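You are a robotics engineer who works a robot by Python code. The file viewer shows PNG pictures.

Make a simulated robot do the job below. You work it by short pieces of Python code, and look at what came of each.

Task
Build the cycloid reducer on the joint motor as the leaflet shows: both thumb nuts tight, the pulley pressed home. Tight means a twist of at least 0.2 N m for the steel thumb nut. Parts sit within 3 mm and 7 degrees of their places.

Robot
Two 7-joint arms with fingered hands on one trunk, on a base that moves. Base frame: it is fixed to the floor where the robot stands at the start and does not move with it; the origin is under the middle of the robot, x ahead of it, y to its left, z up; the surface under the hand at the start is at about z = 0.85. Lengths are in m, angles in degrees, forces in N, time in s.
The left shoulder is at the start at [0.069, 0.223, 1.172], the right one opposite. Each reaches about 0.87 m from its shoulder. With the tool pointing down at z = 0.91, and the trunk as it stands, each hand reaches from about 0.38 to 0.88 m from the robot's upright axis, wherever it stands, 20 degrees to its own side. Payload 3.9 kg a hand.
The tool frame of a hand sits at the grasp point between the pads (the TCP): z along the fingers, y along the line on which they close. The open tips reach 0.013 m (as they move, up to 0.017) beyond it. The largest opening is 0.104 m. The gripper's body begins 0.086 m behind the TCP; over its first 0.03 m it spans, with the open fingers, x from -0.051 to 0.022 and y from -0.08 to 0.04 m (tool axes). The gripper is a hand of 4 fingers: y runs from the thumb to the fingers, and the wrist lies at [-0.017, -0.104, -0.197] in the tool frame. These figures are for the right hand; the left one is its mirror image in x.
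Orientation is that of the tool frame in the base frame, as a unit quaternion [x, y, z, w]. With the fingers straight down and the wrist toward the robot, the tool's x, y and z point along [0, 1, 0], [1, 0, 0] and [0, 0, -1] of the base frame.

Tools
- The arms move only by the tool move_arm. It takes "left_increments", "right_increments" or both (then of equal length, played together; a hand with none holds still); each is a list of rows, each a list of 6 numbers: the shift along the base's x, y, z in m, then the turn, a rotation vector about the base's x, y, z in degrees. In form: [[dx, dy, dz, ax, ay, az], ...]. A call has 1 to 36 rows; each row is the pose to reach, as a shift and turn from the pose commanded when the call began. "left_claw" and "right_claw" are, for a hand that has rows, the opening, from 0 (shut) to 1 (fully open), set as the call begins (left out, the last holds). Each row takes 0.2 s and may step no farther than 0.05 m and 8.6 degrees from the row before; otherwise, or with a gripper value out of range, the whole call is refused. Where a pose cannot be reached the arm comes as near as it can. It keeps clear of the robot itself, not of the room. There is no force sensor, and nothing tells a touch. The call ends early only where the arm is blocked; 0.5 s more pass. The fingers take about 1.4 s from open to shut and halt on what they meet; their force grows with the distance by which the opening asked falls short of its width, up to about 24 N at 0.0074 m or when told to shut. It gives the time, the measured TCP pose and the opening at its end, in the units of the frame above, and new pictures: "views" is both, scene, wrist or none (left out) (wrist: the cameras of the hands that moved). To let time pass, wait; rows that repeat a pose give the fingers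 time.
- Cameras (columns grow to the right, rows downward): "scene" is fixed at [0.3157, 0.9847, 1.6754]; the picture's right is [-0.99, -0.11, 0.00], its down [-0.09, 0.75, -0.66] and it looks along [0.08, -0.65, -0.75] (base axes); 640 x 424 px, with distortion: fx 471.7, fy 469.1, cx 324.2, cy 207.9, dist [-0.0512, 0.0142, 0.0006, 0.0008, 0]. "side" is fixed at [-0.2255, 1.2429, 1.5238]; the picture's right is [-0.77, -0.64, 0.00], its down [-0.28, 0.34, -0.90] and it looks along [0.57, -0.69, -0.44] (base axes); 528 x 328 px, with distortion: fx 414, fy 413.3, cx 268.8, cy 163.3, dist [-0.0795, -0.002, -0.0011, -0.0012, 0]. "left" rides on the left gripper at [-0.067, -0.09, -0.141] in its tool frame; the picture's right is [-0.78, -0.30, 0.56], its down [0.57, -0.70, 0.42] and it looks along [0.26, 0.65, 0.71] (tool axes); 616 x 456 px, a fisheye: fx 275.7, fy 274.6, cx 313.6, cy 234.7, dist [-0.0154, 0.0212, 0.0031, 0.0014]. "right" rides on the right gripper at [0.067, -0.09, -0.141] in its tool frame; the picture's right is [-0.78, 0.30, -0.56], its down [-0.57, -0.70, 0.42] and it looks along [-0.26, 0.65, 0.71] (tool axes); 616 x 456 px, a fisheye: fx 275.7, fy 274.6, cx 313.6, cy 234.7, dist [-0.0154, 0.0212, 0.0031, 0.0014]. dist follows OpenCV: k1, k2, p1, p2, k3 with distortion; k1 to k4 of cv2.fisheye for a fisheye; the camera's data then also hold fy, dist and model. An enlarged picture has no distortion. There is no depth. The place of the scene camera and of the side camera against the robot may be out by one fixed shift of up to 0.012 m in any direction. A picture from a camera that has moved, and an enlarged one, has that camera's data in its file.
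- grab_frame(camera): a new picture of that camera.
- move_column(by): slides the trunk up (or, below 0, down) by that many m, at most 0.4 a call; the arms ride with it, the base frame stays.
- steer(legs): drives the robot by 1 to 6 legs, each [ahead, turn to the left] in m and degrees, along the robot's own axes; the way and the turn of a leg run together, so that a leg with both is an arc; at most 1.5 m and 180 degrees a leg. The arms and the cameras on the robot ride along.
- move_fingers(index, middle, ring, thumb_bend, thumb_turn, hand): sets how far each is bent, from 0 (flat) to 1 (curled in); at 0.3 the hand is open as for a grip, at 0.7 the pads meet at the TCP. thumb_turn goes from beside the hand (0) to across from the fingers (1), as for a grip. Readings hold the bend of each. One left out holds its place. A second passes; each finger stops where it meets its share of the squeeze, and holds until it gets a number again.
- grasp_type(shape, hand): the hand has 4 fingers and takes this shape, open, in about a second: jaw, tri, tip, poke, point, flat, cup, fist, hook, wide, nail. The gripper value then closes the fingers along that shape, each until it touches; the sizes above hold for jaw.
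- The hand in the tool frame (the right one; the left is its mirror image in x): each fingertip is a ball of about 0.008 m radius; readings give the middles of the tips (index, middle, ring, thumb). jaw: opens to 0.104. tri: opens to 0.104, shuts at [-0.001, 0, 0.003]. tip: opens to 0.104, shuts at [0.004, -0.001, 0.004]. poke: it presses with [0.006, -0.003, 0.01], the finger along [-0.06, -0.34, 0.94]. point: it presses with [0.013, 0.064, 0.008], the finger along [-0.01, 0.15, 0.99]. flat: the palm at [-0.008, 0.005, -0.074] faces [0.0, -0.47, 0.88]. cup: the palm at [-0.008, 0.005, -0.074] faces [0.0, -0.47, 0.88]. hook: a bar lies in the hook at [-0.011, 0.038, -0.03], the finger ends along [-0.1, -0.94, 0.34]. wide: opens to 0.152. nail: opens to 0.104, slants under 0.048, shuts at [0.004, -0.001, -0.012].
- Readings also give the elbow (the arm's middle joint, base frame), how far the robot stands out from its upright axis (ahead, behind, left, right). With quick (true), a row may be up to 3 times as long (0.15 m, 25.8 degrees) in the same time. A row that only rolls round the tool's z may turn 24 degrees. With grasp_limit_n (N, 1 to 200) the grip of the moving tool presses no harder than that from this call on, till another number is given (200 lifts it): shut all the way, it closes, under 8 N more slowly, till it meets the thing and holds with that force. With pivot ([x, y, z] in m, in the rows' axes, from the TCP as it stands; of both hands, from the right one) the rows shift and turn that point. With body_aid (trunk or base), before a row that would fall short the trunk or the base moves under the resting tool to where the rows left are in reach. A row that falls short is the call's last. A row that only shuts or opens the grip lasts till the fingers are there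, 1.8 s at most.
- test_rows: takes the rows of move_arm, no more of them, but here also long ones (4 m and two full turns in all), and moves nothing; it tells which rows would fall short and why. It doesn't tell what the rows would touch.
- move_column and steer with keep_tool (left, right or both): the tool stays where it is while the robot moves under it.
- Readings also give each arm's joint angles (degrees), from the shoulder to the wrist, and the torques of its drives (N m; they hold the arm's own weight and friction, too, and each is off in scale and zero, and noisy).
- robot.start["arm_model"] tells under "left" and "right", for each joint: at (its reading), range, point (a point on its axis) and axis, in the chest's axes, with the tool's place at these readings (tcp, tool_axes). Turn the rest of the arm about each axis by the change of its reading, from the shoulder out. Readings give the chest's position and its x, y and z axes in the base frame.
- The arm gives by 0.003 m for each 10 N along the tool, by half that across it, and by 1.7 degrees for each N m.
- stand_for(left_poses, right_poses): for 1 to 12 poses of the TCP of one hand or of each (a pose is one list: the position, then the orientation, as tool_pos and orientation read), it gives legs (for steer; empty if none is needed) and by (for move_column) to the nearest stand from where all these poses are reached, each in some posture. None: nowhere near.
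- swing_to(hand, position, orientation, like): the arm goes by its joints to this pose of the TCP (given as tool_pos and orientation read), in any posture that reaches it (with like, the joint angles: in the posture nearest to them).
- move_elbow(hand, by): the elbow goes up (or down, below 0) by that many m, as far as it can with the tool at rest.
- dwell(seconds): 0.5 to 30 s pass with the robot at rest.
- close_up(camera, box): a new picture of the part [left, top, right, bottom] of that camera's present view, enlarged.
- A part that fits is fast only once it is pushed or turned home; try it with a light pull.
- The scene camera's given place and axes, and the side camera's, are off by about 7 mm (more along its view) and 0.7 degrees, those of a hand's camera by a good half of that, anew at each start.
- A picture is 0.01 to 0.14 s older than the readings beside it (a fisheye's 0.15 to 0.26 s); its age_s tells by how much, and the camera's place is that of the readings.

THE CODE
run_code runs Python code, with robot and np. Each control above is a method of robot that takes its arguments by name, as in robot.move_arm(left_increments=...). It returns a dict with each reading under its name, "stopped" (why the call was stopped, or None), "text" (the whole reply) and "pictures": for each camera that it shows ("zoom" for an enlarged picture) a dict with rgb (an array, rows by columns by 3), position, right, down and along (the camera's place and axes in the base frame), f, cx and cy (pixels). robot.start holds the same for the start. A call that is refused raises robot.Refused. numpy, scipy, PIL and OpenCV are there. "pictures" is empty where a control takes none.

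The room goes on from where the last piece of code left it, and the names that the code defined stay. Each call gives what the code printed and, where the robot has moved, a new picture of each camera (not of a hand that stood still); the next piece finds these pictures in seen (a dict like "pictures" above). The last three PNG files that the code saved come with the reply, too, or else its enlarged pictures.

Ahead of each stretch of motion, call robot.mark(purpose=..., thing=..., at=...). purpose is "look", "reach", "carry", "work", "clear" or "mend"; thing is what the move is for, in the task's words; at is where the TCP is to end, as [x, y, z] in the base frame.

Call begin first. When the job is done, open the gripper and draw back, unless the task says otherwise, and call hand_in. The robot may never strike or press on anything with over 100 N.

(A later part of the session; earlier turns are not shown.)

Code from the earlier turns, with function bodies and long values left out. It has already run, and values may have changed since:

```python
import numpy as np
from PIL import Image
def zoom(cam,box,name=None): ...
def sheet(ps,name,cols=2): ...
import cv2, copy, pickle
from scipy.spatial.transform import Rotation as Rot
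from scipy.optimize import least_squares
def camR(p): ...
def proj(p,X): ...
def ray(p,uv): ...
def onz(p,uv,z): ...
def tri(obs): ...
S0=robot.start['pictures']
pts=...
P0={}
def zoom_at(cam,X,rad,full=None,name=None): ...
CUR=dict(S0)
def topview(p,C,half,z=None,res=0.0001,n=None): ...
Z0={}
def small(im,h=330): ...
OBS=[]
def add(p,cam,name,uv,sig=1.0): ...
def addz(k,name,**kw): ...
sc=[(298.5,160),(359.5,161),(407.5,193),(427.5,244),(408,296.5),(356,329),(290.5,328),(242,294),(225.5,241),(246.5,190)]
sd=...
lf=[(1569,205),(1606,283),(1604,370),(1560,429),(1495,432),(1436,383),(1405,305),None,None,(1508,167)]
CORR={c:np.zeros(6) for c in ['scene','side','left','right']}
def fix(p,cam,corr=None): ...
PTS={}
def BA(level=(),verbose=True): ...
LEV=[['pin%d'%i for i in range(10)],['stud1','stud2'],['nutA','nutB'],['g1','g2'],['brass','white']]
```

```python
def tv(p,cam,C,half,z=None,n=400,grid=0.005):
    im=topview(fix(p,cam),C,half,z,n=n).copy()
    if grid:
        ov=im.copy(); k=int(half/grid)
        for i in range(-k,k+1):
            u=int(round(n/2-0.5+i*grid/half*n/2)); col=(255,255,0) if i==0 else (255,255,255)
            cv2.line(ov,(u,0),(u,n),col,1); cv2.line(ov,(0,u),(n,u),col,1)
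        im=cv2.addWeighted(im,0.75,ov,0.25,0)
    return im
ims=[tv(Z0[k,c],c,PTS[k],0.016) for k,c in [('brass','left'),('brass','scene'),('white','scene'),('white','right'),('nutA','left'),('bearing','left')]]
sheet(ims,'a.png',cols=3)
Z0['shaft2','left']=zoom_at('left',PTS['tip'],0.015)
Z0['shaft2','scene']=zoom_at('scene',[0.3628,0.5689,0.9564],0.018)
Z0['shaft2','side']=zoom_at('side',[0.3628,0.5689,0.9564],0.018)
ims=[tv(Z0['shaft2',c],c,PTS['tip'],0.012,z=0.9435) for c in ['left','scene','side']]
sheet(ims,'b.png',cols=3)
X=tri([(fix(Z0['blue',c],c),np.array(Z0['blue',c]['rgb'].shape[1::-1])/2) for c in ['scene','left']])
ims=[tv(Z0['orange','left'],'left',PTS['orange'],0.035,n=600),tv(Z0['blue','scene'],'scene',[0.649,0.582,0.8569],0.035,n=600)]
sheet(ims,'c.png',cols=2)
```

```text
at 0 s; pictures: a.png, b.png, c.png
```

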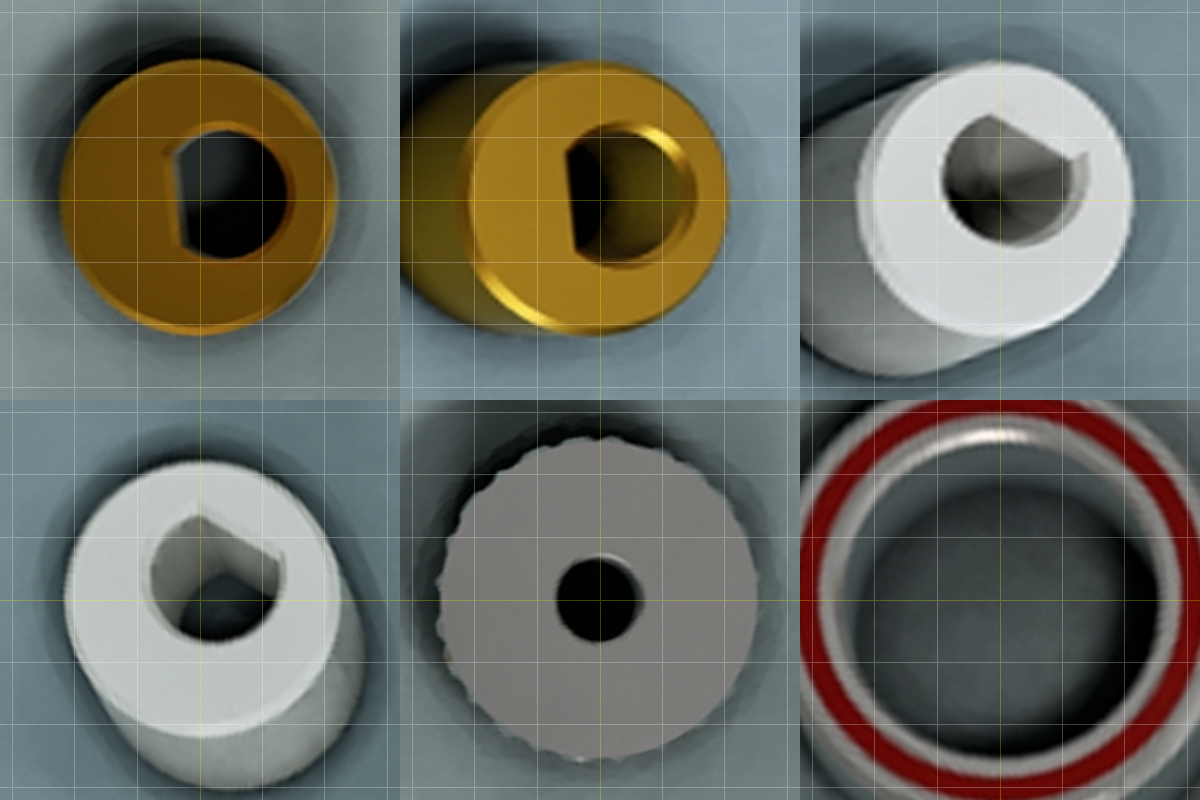

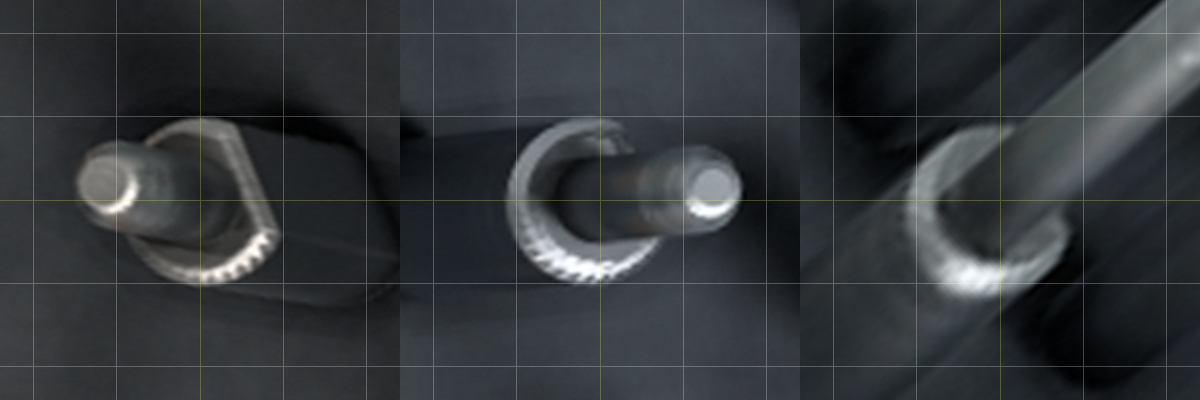

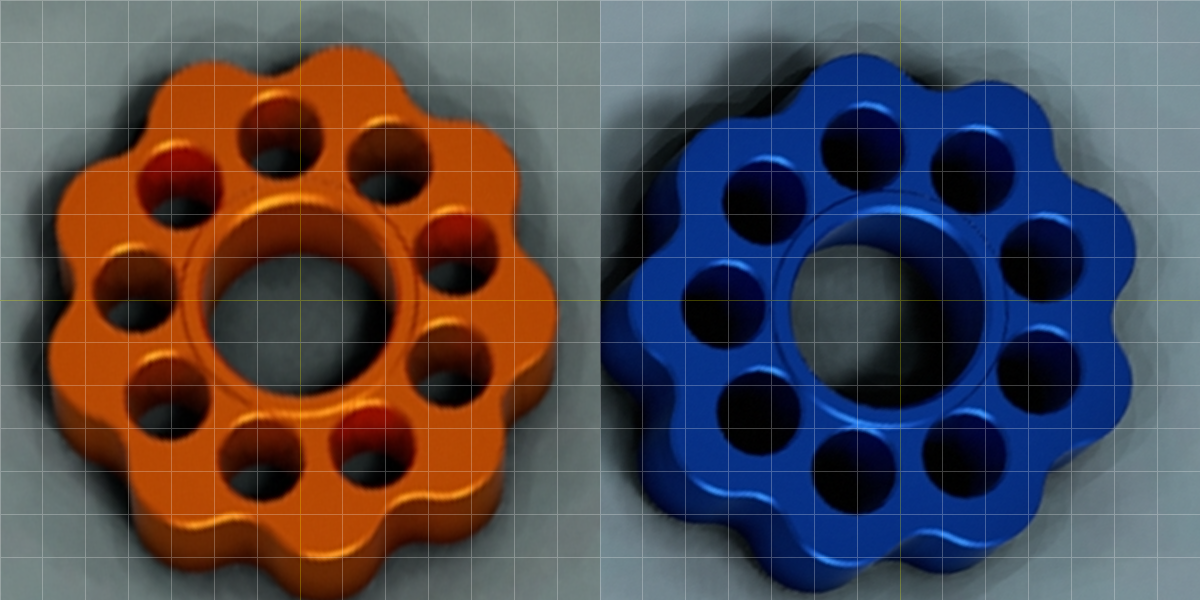

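```python
pins=np.array([PTS['pin%d'%i] for i in range(10)]); MC=pins.mean(0)
ang=np.degrees(np.arctan2(*(pins-MC)[:,[1,0]].T)); print(MC,np.linalg.norm((pins-MC)[:,:2],axis=1),(ang+36*np.arange(10)+180)%360-180)
d=PTS['stud1']-PTS['stud2']; print(np.linalg.norm(d),np.degrees(np.arctan2(d[1],d[0])),np.linalg.norm(PTS['g1']-PTS['g2']))
def sideview(p,cam,C,half,zc,zh,res=0.0001,grid=0.005):
    q=fix(p,cam); d=np.asarray(C)-q['position']; u=np.array([d[1],-d[0],0]); u/=np.linalg.norm(u)
    nw=int(2*half/res); nh=int(2*zh/res); ii,jj=np.mgrid[0:nh,0:nw]
    X=np.array([C[0],C[1],0])+u*((jj[...,None]+.5)*res-half); X[...,2]=zc+zh-(ii+.5)*res
    uv=proj(q,X.reshape(-1,3)).astype(np.float32).reshape(nh,nw,2)
    im=cv2.remap(p['rgb'],uv[...,0],uv[...,1],cv2.INTER_CUBIC); ov=im.copy()
    for z in np.arange(np.ceil((zc-zh)/grid)*grid,zc+zh,grid):
        v=int(round((zc+zh-z)/res-.5)); cv2.line(ov,(0,v),(nw,v),(255,255,255),1); cv2.putText(im,'%.0f'%(z*1000),(0,v-1),0,0.35,(255,255,0),1); cv2.putText(ov,'%.0f'%(z*1000),(0,v-1),0,0.35,(255,255,0),1)
    for i in range(-int(half/grid),int(half/grid)+1):
        w=int(round(nw/2-.5+i*grid/res)); cv2.line(ov,(w,0),(w,nh),(255,255,0) if i==0 else (255,255,255),1)
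    return cv2.addWeighted(im,0.75,ov,0.25,0)
ps=zoom('side',[243,188,279,232])
ims=[sideview(ps,'side',PTS[k],0.015,0.94,0.033) for k in ['tip','stud2','pin4']]
pc=zoom('side',[305,168,331,194])
ims.append(sideview(pc,'side',PTS['carrier'],0.028,0.865,0.033))
Image.fromarray(np.concatenate(ims,1)).save('a.png')
sheet([zoom('side',[240,30,305,100]),zoom('scene',[235,90,285,155]),zoom('scene',[310,85,350,145]),zoom('left',[230,170,330,270])],'b.png')
```

```text
[0.3594 0.5736 0.9457] [0.0324 0.0321 0.0322 0.0325 0.0322 0.0319 0.0321 0.0322 0.0322 0.0324] [-67.6121 -67.9712 -68.1389 -68.0678 -67.4071 -67.5261 -68.4552 -67.4659 -67.2934 -67.3986]
0.10583448515390427 -67.6724115191596 0.10647619268346828
at 0 s; pictures: a.png, b.png
```

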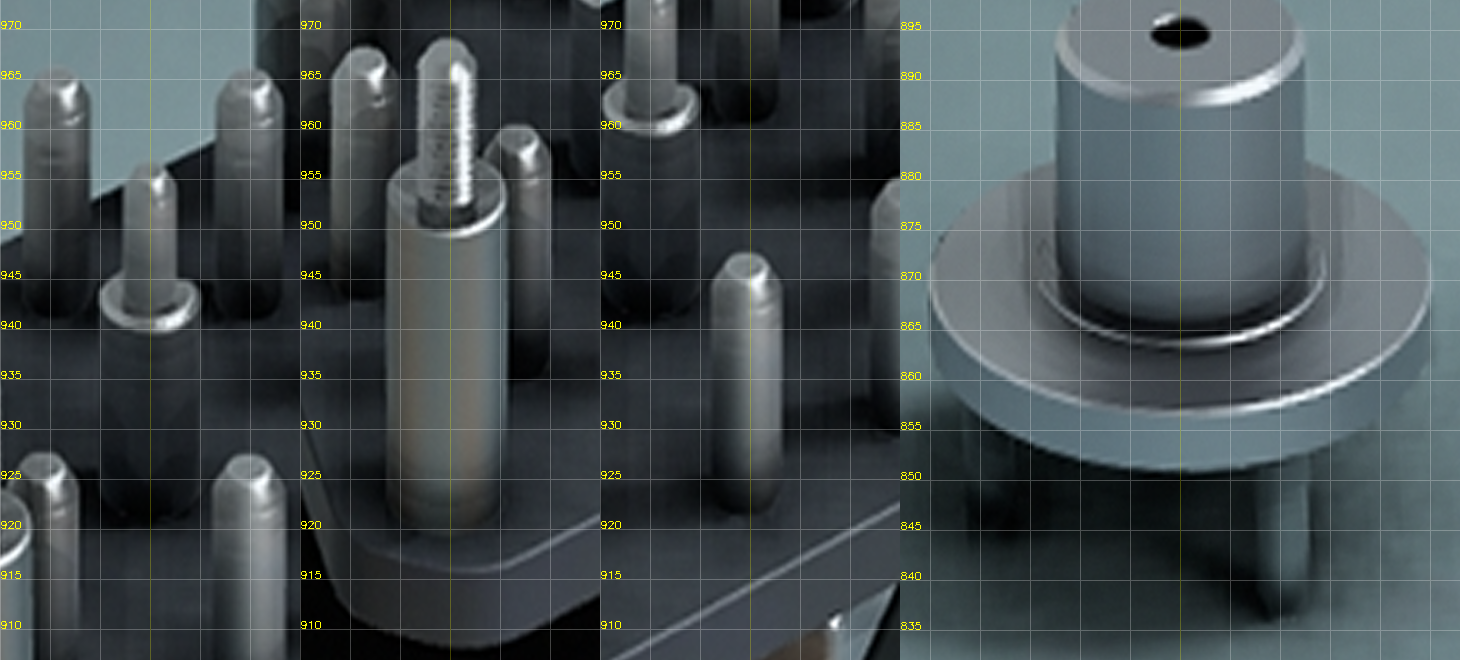

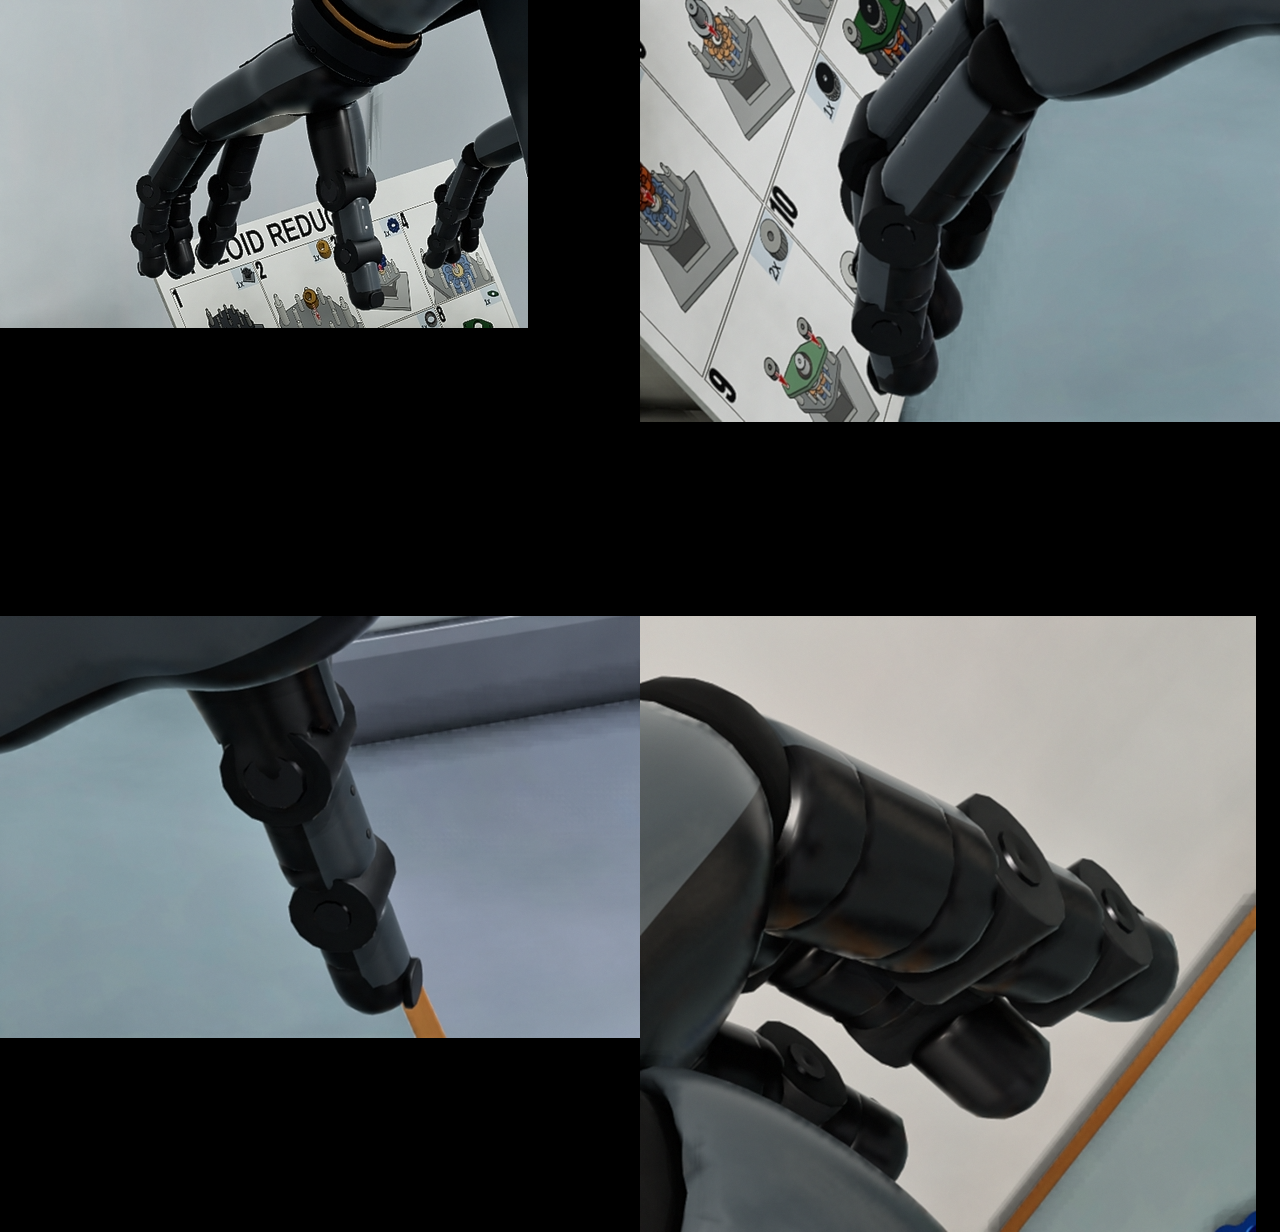

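```python
def Ryaw(psi):
    a=np.radians(psi); y=np.array([np.cos(a),np.sin(a),0]); z=np.array([0,0,-1.]); return np.stack([np.cross(y,z),y,z],1)
ST=dict(robot.start)
CMD={'p':np.array(ST['left_tool_pos'],float),'R':Rot.from_quat(ST['left_orientation']).as_matrix()}
def rows_for(poses,cmd=None):
    cmd=cmd or CMD
    return [list(map(float,np.r_[np.asarray(p)-cmd['p'],np.degrees(Rot.from_matrix(R@cmd['R'].T).as_rotvec())])) for p,R in poses]
def T(seq):
    r=robot.test_rows(left_increments=rows_for([(p,Ryaw(a)) for p,a in seq])); return r
B=np.array([0.3201,0.425,0.86]); M=np.array([0.3594,0.5736,0.95])
r=T([(B+[0,0,.15],60),(B,60),(B,80),(B,100),(B,120),(B,140),(B,160)]); print(r['text']); print(r.keys())
r=T([(M+[0,0,.1],0),(M,0),(M,-20),(M,-40),(M,-60),(M,-80),(M,-100)]); print(r['text'])
r=T([(M+[0,0,.1],0),(M,30),(M,60),(M,90),(M,110),(M,130),(M,150),(M,170)]); print(r['text'])
r=T([(B+[0,0,.15],0),(B,0),(B,-20),(B,-40),(B,-60),(B,-80),(B,-100)]); print(r['text'])
```

```text
left hand would fall short: row 1, 2, 3, 4, 5, 6, 7 (row 1: joint 4 at its end (1 is at the shoulder); short by 0.119 m and 31.0 degrees; another posture of the arm reaches the last pose; with body_aid the robot looks for a place from which the rows are in reach)
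left fingertips at the last pose, as now bent (base frame): [[0.268, 0.456, 0.857], [0.259, 0.435, 0.856], [0.251, 0.412, 0.86], [0.376, 0.404, 0.859]]
dict_keys(['stopped', 'text', 'left hand would fall short', 'left fingertips at the last pose, as now bent (base frame)', 'pictures'])
every row is in reach
left fingertips at the last pose, as now bent (base frame): [[0.336, 0.517, 0.947], [0.359, 0.512, 0.946], [0.382, 0.508, 0.95], [0.369, 0.632, 0.949]]
every row is in reach
left fingertips at the last pose, as now bent (base frame): [[0.302, 0.595, 0.947], [0.297, 0.573, 0.946], [0.293, 0.549, 0.95], [0.418, 0.563, 0.949]]
left hand would fall short: row 1, 2, 3 (row 1: joint 4 at its end (1 is at the shoulder); short by 0.074 m and 0.0 degrees; another posture of the arm reaches the last pose; with body_aid the robot looks for a place from which the rows are in reach)
left fingertips at the last pose, as now bent (base frame): [[0.297, 0.369, 0.857], [0.32, 0.364, 0.856], [0.343, 0.359, 0.86], [0.33, 0.484, 0.859]]
at 0 s; pictures: scene, side
```

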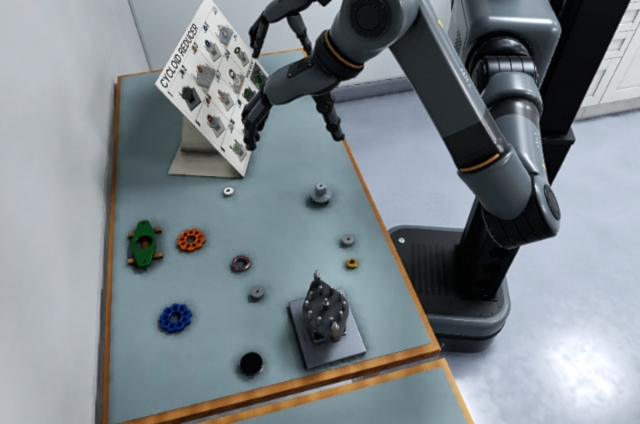

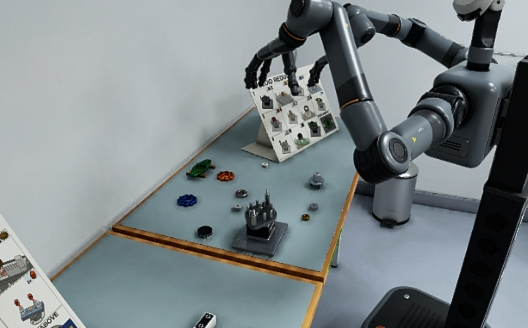

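```python
from scipy.interpolate import PchipInterpolator
CMD={'p':np.array(ST['left_tool_pos'],float),'R':Rot.from_quat(ST['left_orientation']).as_matrix(),'psi':0.0,'tilt':np.zeros(2)}
def Rof(psi,tilt=(0,0)):
    """yaw psi, then a small tilt (deg) about the tool's own x and y"""
    return Ryaw(psi)@Rot.from_rotvec(np.radians([tilt[0],tilt[1],0])).as_matrix()
def plan(way,vmax=0.04,wmax=8.0,nmin=2,start=None,ease=True):
    """way: list of (pos,psi[,tilt]); smooth path, eased at both ends"""
    c=start or CMD
    W=[np.r_[c['p'],c['psi'],c['tilt']]]
    for w in way: W.append(np.r_[w[0],w[1],w[2] if len(w)>2 else W[-1][4:]])
    W=np.array(W); D=np.diff(W,axis=0)
    cost=lambda D: np.maximum(np.linalg.norm(D[:,:3],axis=1)/vmax,np.linalg.norm(D[:,3:],axis=1)/wmax)
    s=np.r_[0,np.cumsum(np.maximum(cost(D),1e-3))]
    f=PchipInterpolator(s,W,axis=0) if len(W)>2 else (lambda t: W[0]+np.outer(t/s[-1],W[1]-W[0]))
    ss=np.linspace(0,s[-1],400); Q=f(ss); L=np.r_[0,np.cumsum(cost(np.diff(Q,axis=0))+1e-9)]
    for n in range(nmin,200):
        v=np.ones(n)
        if ease and n>=3: v[0]=0.5; v[-1]=0.35
        if ease and n>=6: v[1]=0.85; v[-2]=0.7
        if L[-1]/v.sum()<=1.0: break
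    t=np.cumsum(v)/v.sum()*L[-1]
    out=f(np.interp(t,L,ss)); out[-1]=W[-1]
    return out
def torows(Q,cmd=None): return rows_for([(q[:3],Rof(q[3],q[4:])) for q in Q],cmd)
def test(Q):
    r=robot.test_rows(left_increments=torows(Q)); print(len(Q),'rows:',r['text'].split('\n')[0]); return r
LOG=[]
def yaw_of(R): return np.degrees(np.arctan2(R[1,1],R[0,1]))
def note(r,show=True):
    global ST
    ST=r; LOG.append({k:v for k,v in r.items() if k!='pictures'}|{'cmd':copy.deepcopy(CMD)})
    R=Rot.from_quat(r['left_orientation']).as_matrix()
    if show: print('t',r['time'],'pos',r['left_tool_pos'],'err mm',np.round((np.array(r['left_tool_pos'])-CMD['p'])*1000,1),'rot err',np.round(np.degrees(Rot.from_matrix(R@CMD['R'].T).as_rotvec()),2),'w',r['left_grip_width'],'stopped',r['stopped'])
    for k in r:
        if 'short' in k or 'block' in k: print(k,r[k])
    return r
def run(Q,claw=None,show=True,**kw):
    Q=np.atleast_2d(Q)
    assert len(Q)<=36,len(Q)
    if claw is not None: kw['left_claw']=float(claw)
    r=robot.move_arm(left_increments=torows(Q),**kw)
    q=Q[-1]; CMD.update(p=q[:3].copy(),psi=float(q[3]),tilt=q[4:].copy(),R=Rof(q[3],q[4:]))
    return note(r,show)
def here(): return np.r_[CMD['p'],CMD['psi'],CMD['tilt']]
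def tips(r=None):
    r=r or ST; R=Rot.from_quat(r['left_orientation']).as_matrix()
    return np.array(r['left_tool_pos'])+np.array(r['left_fingertips'])@R.T
B=PTS['brass'].copy()
for psi in (150,165,180):
    Q=plan([([0.39,0.45,1.08],psi*0.6),([B[0],B[1],0.92],psi)]); test(Q)
    Q2=np.r_[Q[::2],Q[-1:],[[B[0],B[1],0.86,psi,0,0],[B[0],B[1],0.93,psi,0,0],[0.33,0.48,1.0,psi-40,0,0],[0.36,0.574,0.99,psi-100,0,0],[0.36,0.574,0.99,psi-162.7,0,0],[0.36,0.574,0.945,psi-162.7,0,0]]]; test(Q2)
```

```text
21 rows: left hand would fall short: row 18, 19, 20, 21 (row 18: joint 1, 7 at its end (1 is at the shoulder); short by 0.008 m and 2.0 degrees; another posture of the arm reaches the last pose; with body_aid the robot looks for a place from which the rows are in reach)
18 rows: left hand would fall short: row 10, 11, 12, 13, 14, 15 (row 10: joint 1, 7 at its end (1 is at the shoulder); short by 0.034 m and 10.0 degrees; another posture of the arm reaches the last pose; with body_aid the robot looks for a place from which the rows are in reach)
23 rows: left hand would fall short: row 19, 20, 21, 22, 23 (row 19: joint 7 at its end (1 is at the shoulder); short by 0.021 m and 7.0 degrees; another posture of the arm reaches the last pose; with body_aid the robot looks for a place from which the rows are in reach)
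19 rows: left hand would fall short: row 10, 11, 12, 13, 14, 15, 16 (row 10: joint 7 at its end (1 is at the shoulder); short by 0.02 m and 7.0 degrees; another posture of the arm reaches the last pose; with body_aid the robot looks for a place from which the rows are in reach)
25 rows: left hand would fall short: row 15, 16, 17, 18, 19, 20, 21, 22, 23, 24, 25 (row 15: joint 1, 6 at its end (1 is at the shoulder); short by 0.006 m and 4.0 degrees; another posture of the arm reaches the last pose; with body_aid the robot looks for a place from which the rows are in reach)
20 rows: left hand would fall short: row 8, 9, 10, 11, 12, 13, 14, 15, 16, 17 (row 8: joint 1, 6 at its end (1 is at the shoulder); short by 0.006 m and 4.0 degrees; another posture of the arm reaches the last pose; with body_aid the robot looks for a place from which the rows are in reach)
at 0 s; pictures: scene, side
```

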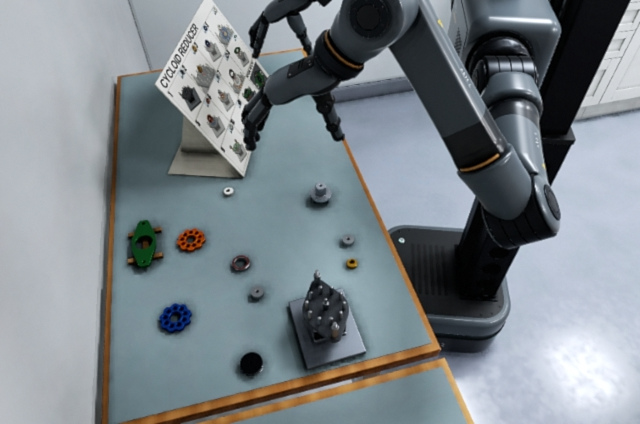

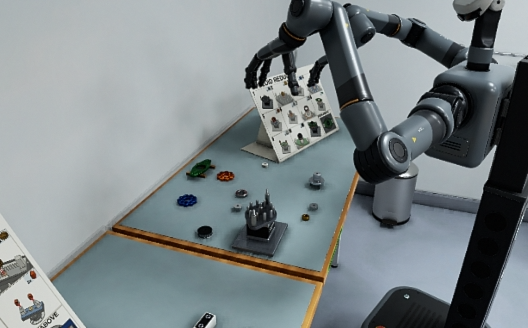

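```python
AM=robot.start['arm_model']['left']
Jat=np.array(AM['at']); Jr=np.array(AM['range']); Jp=np.array(AM['point']); Ja=np.array(AM['axis']); Ja/=np.linalg.norm(Ja,axis=1,keepdims=True)
Ttcp=np.array(AM['tcp']); Rtcp=np.array(AM['tool_axes']).T
CH0=np.array(robot.start['chest position'])
def fk(q,dz=0,full=False):
    R=np.eye(3); t=np.zeros(3); P=[];A=[]
    for i in range(7):
        P.append(R@Jp[i]+t); A.append(R@Ja[i])
        Ri=Rot.from_rotvec(Ja[i]*np.radians(q[i]-Jat[i])).as_matrix()
        t=t+R@(Jp[i]-Ri@Jp[i]); R=R@Ri
    off=CH0+[0,0,dz]
    if full: return R@Ttcp+t+off,R@Rtcp,np.array(P)+off,np.array(A)
    return R@Ttcp+t+off,R@Rtcp
def jac(q,dz=0):
    p,R,P,A=fk(q,dz,True); return np.r_[np.cross(A,p-P).T,A.T],p,R,P
def ik(p,R,q0,dz=0,it=60,lim=True,center=0.0):
    q=np.array(q0,float); mid=Jr.mean(1); hw=(Jr[:,1]-Jr[:,0])/2
    for k in range(it):
        J,pp,RR,P=jac(q,dz); e=np.r_[p-pp,Rot.from_matrix(R@RR.T).as_rotvec()]
        Ji=J.T@np.linalg.inv(J@J.T+1e-5*np.eye(6)); dq=Ji@e
        if center and k<it-6:
            u=(q-mid)/hw; g=-u**7/hw*60; dq+=center*(np.eye(7)-Ji@J)@g
        dq*=min(1,0.3/max(abs(dq).max(),1e-9)); q+=np.degrees(dq)
        if lim: q=np.clip(q,Jr[:,0],Jr[:,1])
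        if not center and np.linalg.norm(e)<1e-5: break
    pp,RR=fk(q,dz); return q,np.linalg.norm(p-pp)+0.2*np.linalg.norm(Rot.from_matrix(R@RR.T).as_rotvec())
def margin(q): return np.minimum(q-Jr[:,0],Jr[:,1]-q).min()
def scan(p,dz,psis,q0=Jat):
    out={}
    i0=int(np.argmin(abs(psis)))
    qs,_=ik(np.array(p),Ryaw(psis[i0]),q0,dz,center=0.5,it=40)
    for rng in (range(i0,len(psis)),range(i0,-1,-1)):
        q=qs
        for i in rng:
            q,e=ik(np.array(p),Ryaw(psis[i]),q,dz,center=0.5,it=20); out[psis[i]]=(q.copy(),e)
    return out
psis=np.arange(-150,200,15)
places=dict(brass=[0.32,0.425,0.86],brassUp=[0.32,0.425,0.97],motor=[0.36,0.574,0.96],green=[0.767,0.42,0.87],blue=[0.649,0.582,0.86],nutA=[0.332,0.3675,0.86],carrier=[0.403,0.247,0.885],white=[0.623,0.247,0.86])
import time; t0=time.time()
print(' '*14,' '.join('%4d'%a for a in psis))
for dz in (0,0.1,0.18):
    for k,p in places.items():
        o=scan(p,dz,psis); print('%4.2f %-9s'%(dz,k),' '.join('%4d'%margin(o[a][0]) if o[a][1]<1e-3 else '   -' for a in psis))
print(time.time()-t0)
```

```text
-150 -135 -120 -105  -90  -75  -60  -45  -30  -15    0   15   30   45   60   75   90  105  120  135  150  165  180  195
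0.00 brass       20   24   26   26   27   23   18   12    7    3    0    -    -    -    2    6   11    6    2    0    -    -    -   10
0.00 brassUp     10   12   14   17   19   20   14    8    3    -    -    -    -    -    -    1    3    2    0    0    -    -    4   14
0.00 motor        2    3    6   12   16   20   23   27   30   30   24   19   16   14   14   15   14   12   10   11   10    4    -    -
0.00 green        -    -    -    -    -    -    -    -    -   24   43   48   47   42   28    -    -    -    -    -    -    -    -    -
0.00 blue         -    -    -    -    -    -    -    -    -   41   55   62   59   52   44   36   30   20    -    -    -    -    -    -
0.00 nutA        21   25   25   23   19   15   10    5    1    -    -    -    -    -    2    6    8    2    -    -    -    -    -    3
0.00 carrier     20   24   24   20   15   10    5    1    -    -    -    -    4    9    9    4    -    -    -    -    -    -    -    -
0.00 white        -   11   19   27   37   47   54   46   41   38   37   37   32   23   15   12   13   15    7    2    -    -    -    -
0.10 brass       25   27   29   31   32   32   27   23   18   14   12   11   11   13   15   18   22   14    8    4    1    1    -    6
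0.10 brassUp     20   24   25   26   26   22   17   12    7    2    -    -    -    -    1    5   10    5    2    0    -    -    -   11
0.10 motor       11   11   13   16   21   25   28   32   35   34   28   24   21   21   22   20   13   12   15   17   19   21   19   15
0.10 green        -    -    -    -    -    -    -    -    -    -    -   12    9    -    -    -    -    -    -    -    -    -    -    -
0.10 blue         -    -    -    -    -    -    -    -    -    -   35   46   50   48   43   32   17    -    -    -    -    -    -    -
0.10 nutA        25   28   31   31   28   24   20   16   12    9    8    8   10   12   15   18   18   11    4    0    -    -    -    -
0.10 carrier     26   30   31   28   23   18   13   10    9    8    8   10   13   18   20   13    7    1    -    -    -    -    -    -
0.10 white        -    -    -   31   42   54   64   56   51   49   49   50   40   31   22   15    9    7    7   11    -    -    -    -
0.18 brass       28   29   31   33   35   38   38   34   30   27   24   24   25   26   27   28   27   22   15   10    6    4    4    6
0.18 brassUp     23   26   28   30   31   28   24   19   14   11    8    6    7    8   11   14   18   11    6    2    0    0    -    7
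0.18 motor       14   16   17   19   23   27   31   35   39   41   36   32   30   30   31   33   27   22   18   17   18   19   19   16
0.18 green        -    -    -    -    -    -    -    -    -    -    -    -    -    -    -    -    -    -    -    -    -    -    -    -
0.18 blue         -    -    -    -    -    -    -    -    -    -    -    -   13    9    -    -    -    -    -    -    -    -    -    -
0.18 nutA        29   31   35   40   39   35   31   27   24   22   21   22   24   26   28   29   26   18   11    6    2    0    0    -
0.18 carrier     33   39   41   37   33   28   23   22   21   21   22   23   26   30   29   21   14    7    2    -    -    -    -    -
0.18 white        -    -    -    -    -   47   61   70   64   63   61   56   50   42   34   28   24   20    -    -    -    -    -    -
6.329490661621094
at 0 s; pictures: none, as the robot has not moved
```

```python
def sim(Q,q0=None,dz=0,show=True):
    q=np.array(ST['left_joint angles'] if q0 is None else q0,float)
    for k,w in enumerate(Q):
        q,e=ik(w[:3],Rof(w[3],w[4:]),q,dz,center=0.3,it=14)
        if show and (k%4==0 or k==len(Q)-1): print(k,w[:4],np.round(q),'e %.4f'%e,'elbow',np.round(fk(q,dz,True)[2][3],2))
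    return q
for psi in (-150,-165,-178):
    Q=plan([([0.385,0.445,1.08],psi*0.55),([B[0],B[1],0.92],psi)]); test(Q)
    Q2=np.r_[Q[::2],Q[-1:],[[B[0],B[1],0.86,psi,0,0],[B[0],B[1],0.93,psi,0,0],[0.31,0.47,0.98,psi+40,0,0],[0.33,0.54,0.99,psi+100,0,0],[0.36,0.574,0.99,psi+150,0,0],[0.36,0.574,0.98,psi+197.3,0,0],[0.36,0.574,0.945,psi+197.3,0,0]]]; test(Q2)
    if psi==-165: sim(Q2)
```

```text
21 rows: every row is in reach
19 rows: every row is in reach
23 rows: every row is in reach
20 rows: every row is in reach
0 [ 0.4126  0.4527  1.2168 -3.8551] [-10.  83.  56. 118.  94. -99.  19.] e 0.0000 elbow [0.06 0.51 1.16]
4 [  0.3968   0.4483   1.1264 -64.3808] [-19.  85.  50. 105. 125. -97. -46.] e 0.0000 elbow [0.05 0.51 1.17]
8 [   0.3604    0.4376    1.0095 -126.0631] [ -19.  104.   20.  103.  138. -103. -111.] e 0.0000 elbow [0.09 0.5  1.24]
12 [   0.3201    0.425     0.92   -165.    ] [   4.  104.  -16.  119.  121. -102. -139.] e 0.0000 elbow [0.1  0.51 1.23]
16 [  0.33   0.54   0.99 -65.  ] [  36.  130.  -64.   98.  164.  -71. -101.] e 0.0014 elbow [0.04 0.46 1.33]
19 [ 0.36   0.574  0.945 32.3  ] [-13. 147. -40. 126. 156.   7.   6.] e 0.0957 elbow [0.13 0.4  1.4 ]
24 rows: every row is in reach
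20 rows: every row is in reach
at 0 s; pictures: scene, side
```

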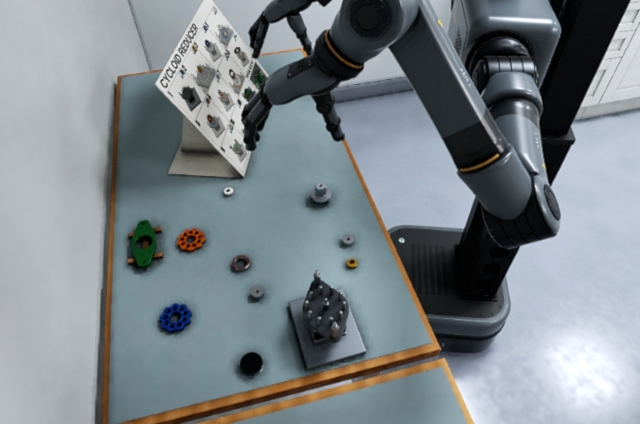

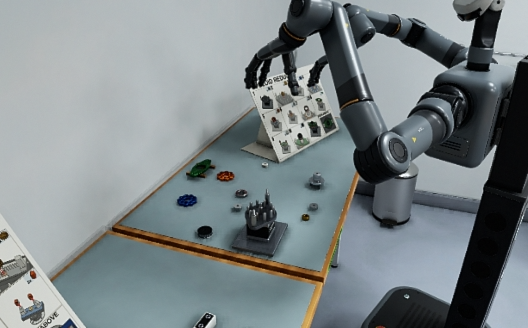

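```python
robot.mark(purpose='reach',thing='brass cam',at=[float(B[0]),float(B[1]),0.86])
r=robot.grasp_type(shape='tri',hand='left'); note(r); print(r['left_fingertips'],r['left_bend'])
Q=plan([([0.385,0.445,1.08],-98),([B[0],B[1],0.905],-178)])
r=run(Q,claw=0.36)
print(r['text'])
```

```text
t 0.9 pos [0.4126, 0.4527, 1.2217] err mm [-0.1  0.   0.1] rot err [0. 0. 0.] w 0.1037 stopped None
[[-0.0118, 0.0592, 0.0029], [0.011, 0.061, 0.004], [0.0304, -0.0079, -0.0487], [-0.0001, -0.0605, 0.0005]] [0.3, 0.3, 0.92, 0.3, 0.98]
t 6.2 pos [0.3188, 0.4239, 0.9048] err mm [-1.3 -1.1 -0.2] rot err [ 0.09 -0.4   0.11] w 0.0372 stopped None
time: 6.2
left_tool_pos: [0.3188, 0.4239, 0.9048]
left_orientation: [0.72, -0.694, 0.002, -0.003]
left_grip_width: 0.0372
left_shape: tri
left_bend: [0.55, 0.55, 0.95, 0.56, 1.0]
left_fingertips: [[-0.009, 0.027, 0.0042], [0.0109, 0.0277, 0.0045], [0.0293, -0.0072, -0.0538], [-0.0002, -0.027, 0.0023]]
left_joint angles: [0.7, 97.8, -12.2, 122.8, 110.8, -106.6, -145.4]
left_joint torques: [7.86, 10.87, 9.26, -1.51, -0.54, -0.59, 0.07]
left_elbow: [0.1027, 0.5107, 1.2047]
right_tool_pos: [0.5014, 0.0728, 1.1249]
right_orientation: [0.707, 0.707, 0.0, 0.0]
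right_grip_width: 0.1035
right_shape: jaw
right_bend: [0.3, 0.3, 0.3, 0.3, 0.98]
right_fingertips: [[0.0119, 0.0592, 0.0026], [-0.0106, 0.06, 0.0034], [-0.0348, 0.0607, 0.0001], [-0.0006, -0.0601, 0.0009]]
right_joint angles: [100.6, 40.5, -64.1, 96.5, -108.5, 93.2, -104.5]
right_joint torques: [16.41, 3.89, 9.47, -2.8, 0.24, -0.08, 0.14]
right_elbow: [0.3619, -0.2819, 1.2821]
left joints allow a turn about the tool's z of: [30.0, -170.0]
trunk travel left (down, up): [-0.625, 0.315]
robot x, y, heading: [-0.0005, 0.0026, -0.0]
stands out: [0.577, 0.235, 0.581, 0.345]
chest position: [-0.001, 0.0001, 1.1723]
chest axes: [[1.0, 0.0, -0.0001], [0.0, 1.0, 0.0], [0.0001, 0.0, 1.0]]
at 6 s; pictures: scene, left, side
```

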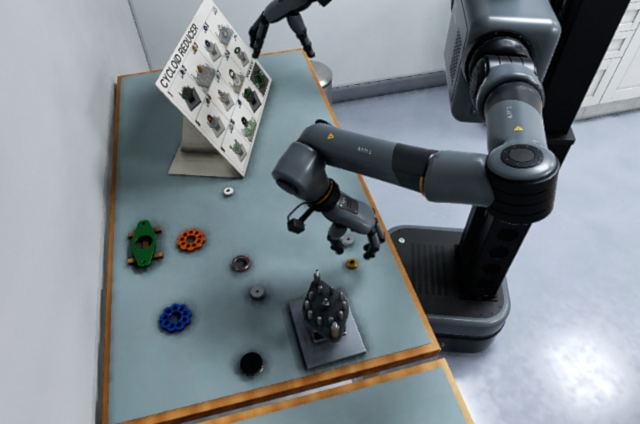

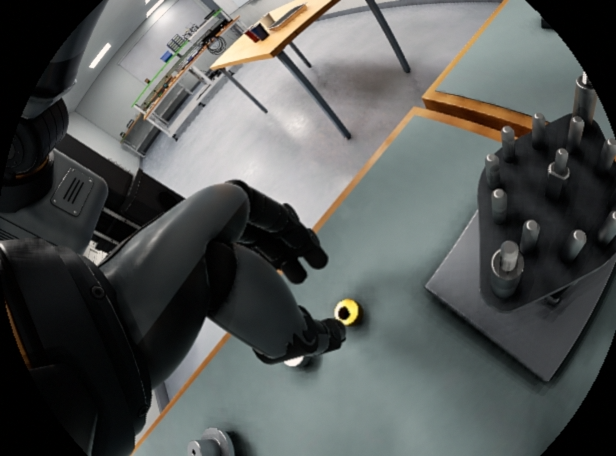

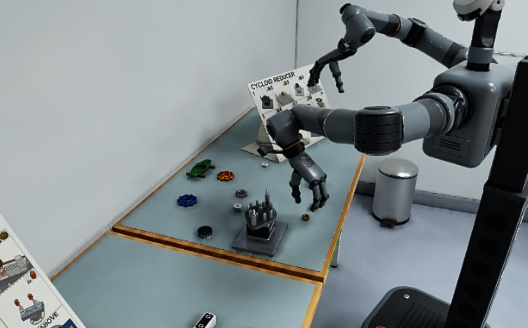

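```python
CUR.update(seen)
def crop(p,cam,X,half=40,mark=True,sc=2):
    uv=proj(fix(p,cam),X)[0]; M=np.array([[sc,0,half*sc-uv[0]*sc],[0,sc,half*sc-uv[1]*sc]],float)
    im=cv2.warpAffine(p['rgb'],M,(2*half*sc,2*half*sc),flags=cv2.INTER_CUBIC)
    if mark: cv2.drawMarker(im,(half*sc,half*sc),(255,0,255),cv2.MARKER_CROSS,8,1)
    return im
def zat(cam,X,rad): return zoom_at(cam,X,rad,full=fix(CUR[cam],cam))
def ovl(p,cam,pts,col=(255,0,255),im=None,size=6):
    im=p['rgb'].copy() if im is None else im
    for uv in proj(fix(p,cam),pts): cv2.drawMarker(im,tuple(int(round(a)) for a in uv),col,cv2.MARKER_CROSS,size,1)
    return im
Z1={}
Z1['m1']=zoom('left',[480,180,590,290]); Z1['m2']=zoom('left',[475,105,585,215]); Z1['b']=zat('left',PTS['brass'],0.02); Z1['c']=zat('left',PTS['carrier'],0.02)
allp=np.array(list(PTS.values()))
sheet([ovl(Z1[k],'left',allp) for k in Z1],'a.png')
tp=tips()
Z1['fs']=zat('scene',tp[[0,1,3]].mean(0),0.04); Z1['fd']=zat('side',tp[[0,1,3]].mean(0),0.04); Z1['fl']=zat('left',tp[[0,1,3]].mean(0),0.04)
def balls(p,cam,C,r=0.008,im=None,col=(0,255,0)):
    im=p['rgb'].copy() if im is None else im; q=fix(p,cam); t=np.linspace(0,2*np.pi,40)
    for c in C:
        d=c-q['position']; d/=np.linalg.norm(d); a=np.cross(d,[0.3,0.5,0.8]); a/=np.linalg.norm(a); b=np.cross(d,a)
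        uv=proj(q,c+r*(np.outer(np.cos(t),a)+np.outer(np.sin(t),b))); cv2.polylines(im,[np.round(uv*16).astype(np.int32)],True,col,1,cv2.LINE_AA,4)
    return im
sheet([balls(Z1[k],c,tp) for k,c in [('fs','scene'),('fd','side'),('fl','left')]],'b.png',cols=3)
sheet([zoom('side',[285,68,325,108]),zoom('side',[300,95,342,140])],'c.png')
```

```text
at 6 s; pictures: a.png, b.png, c.png
```

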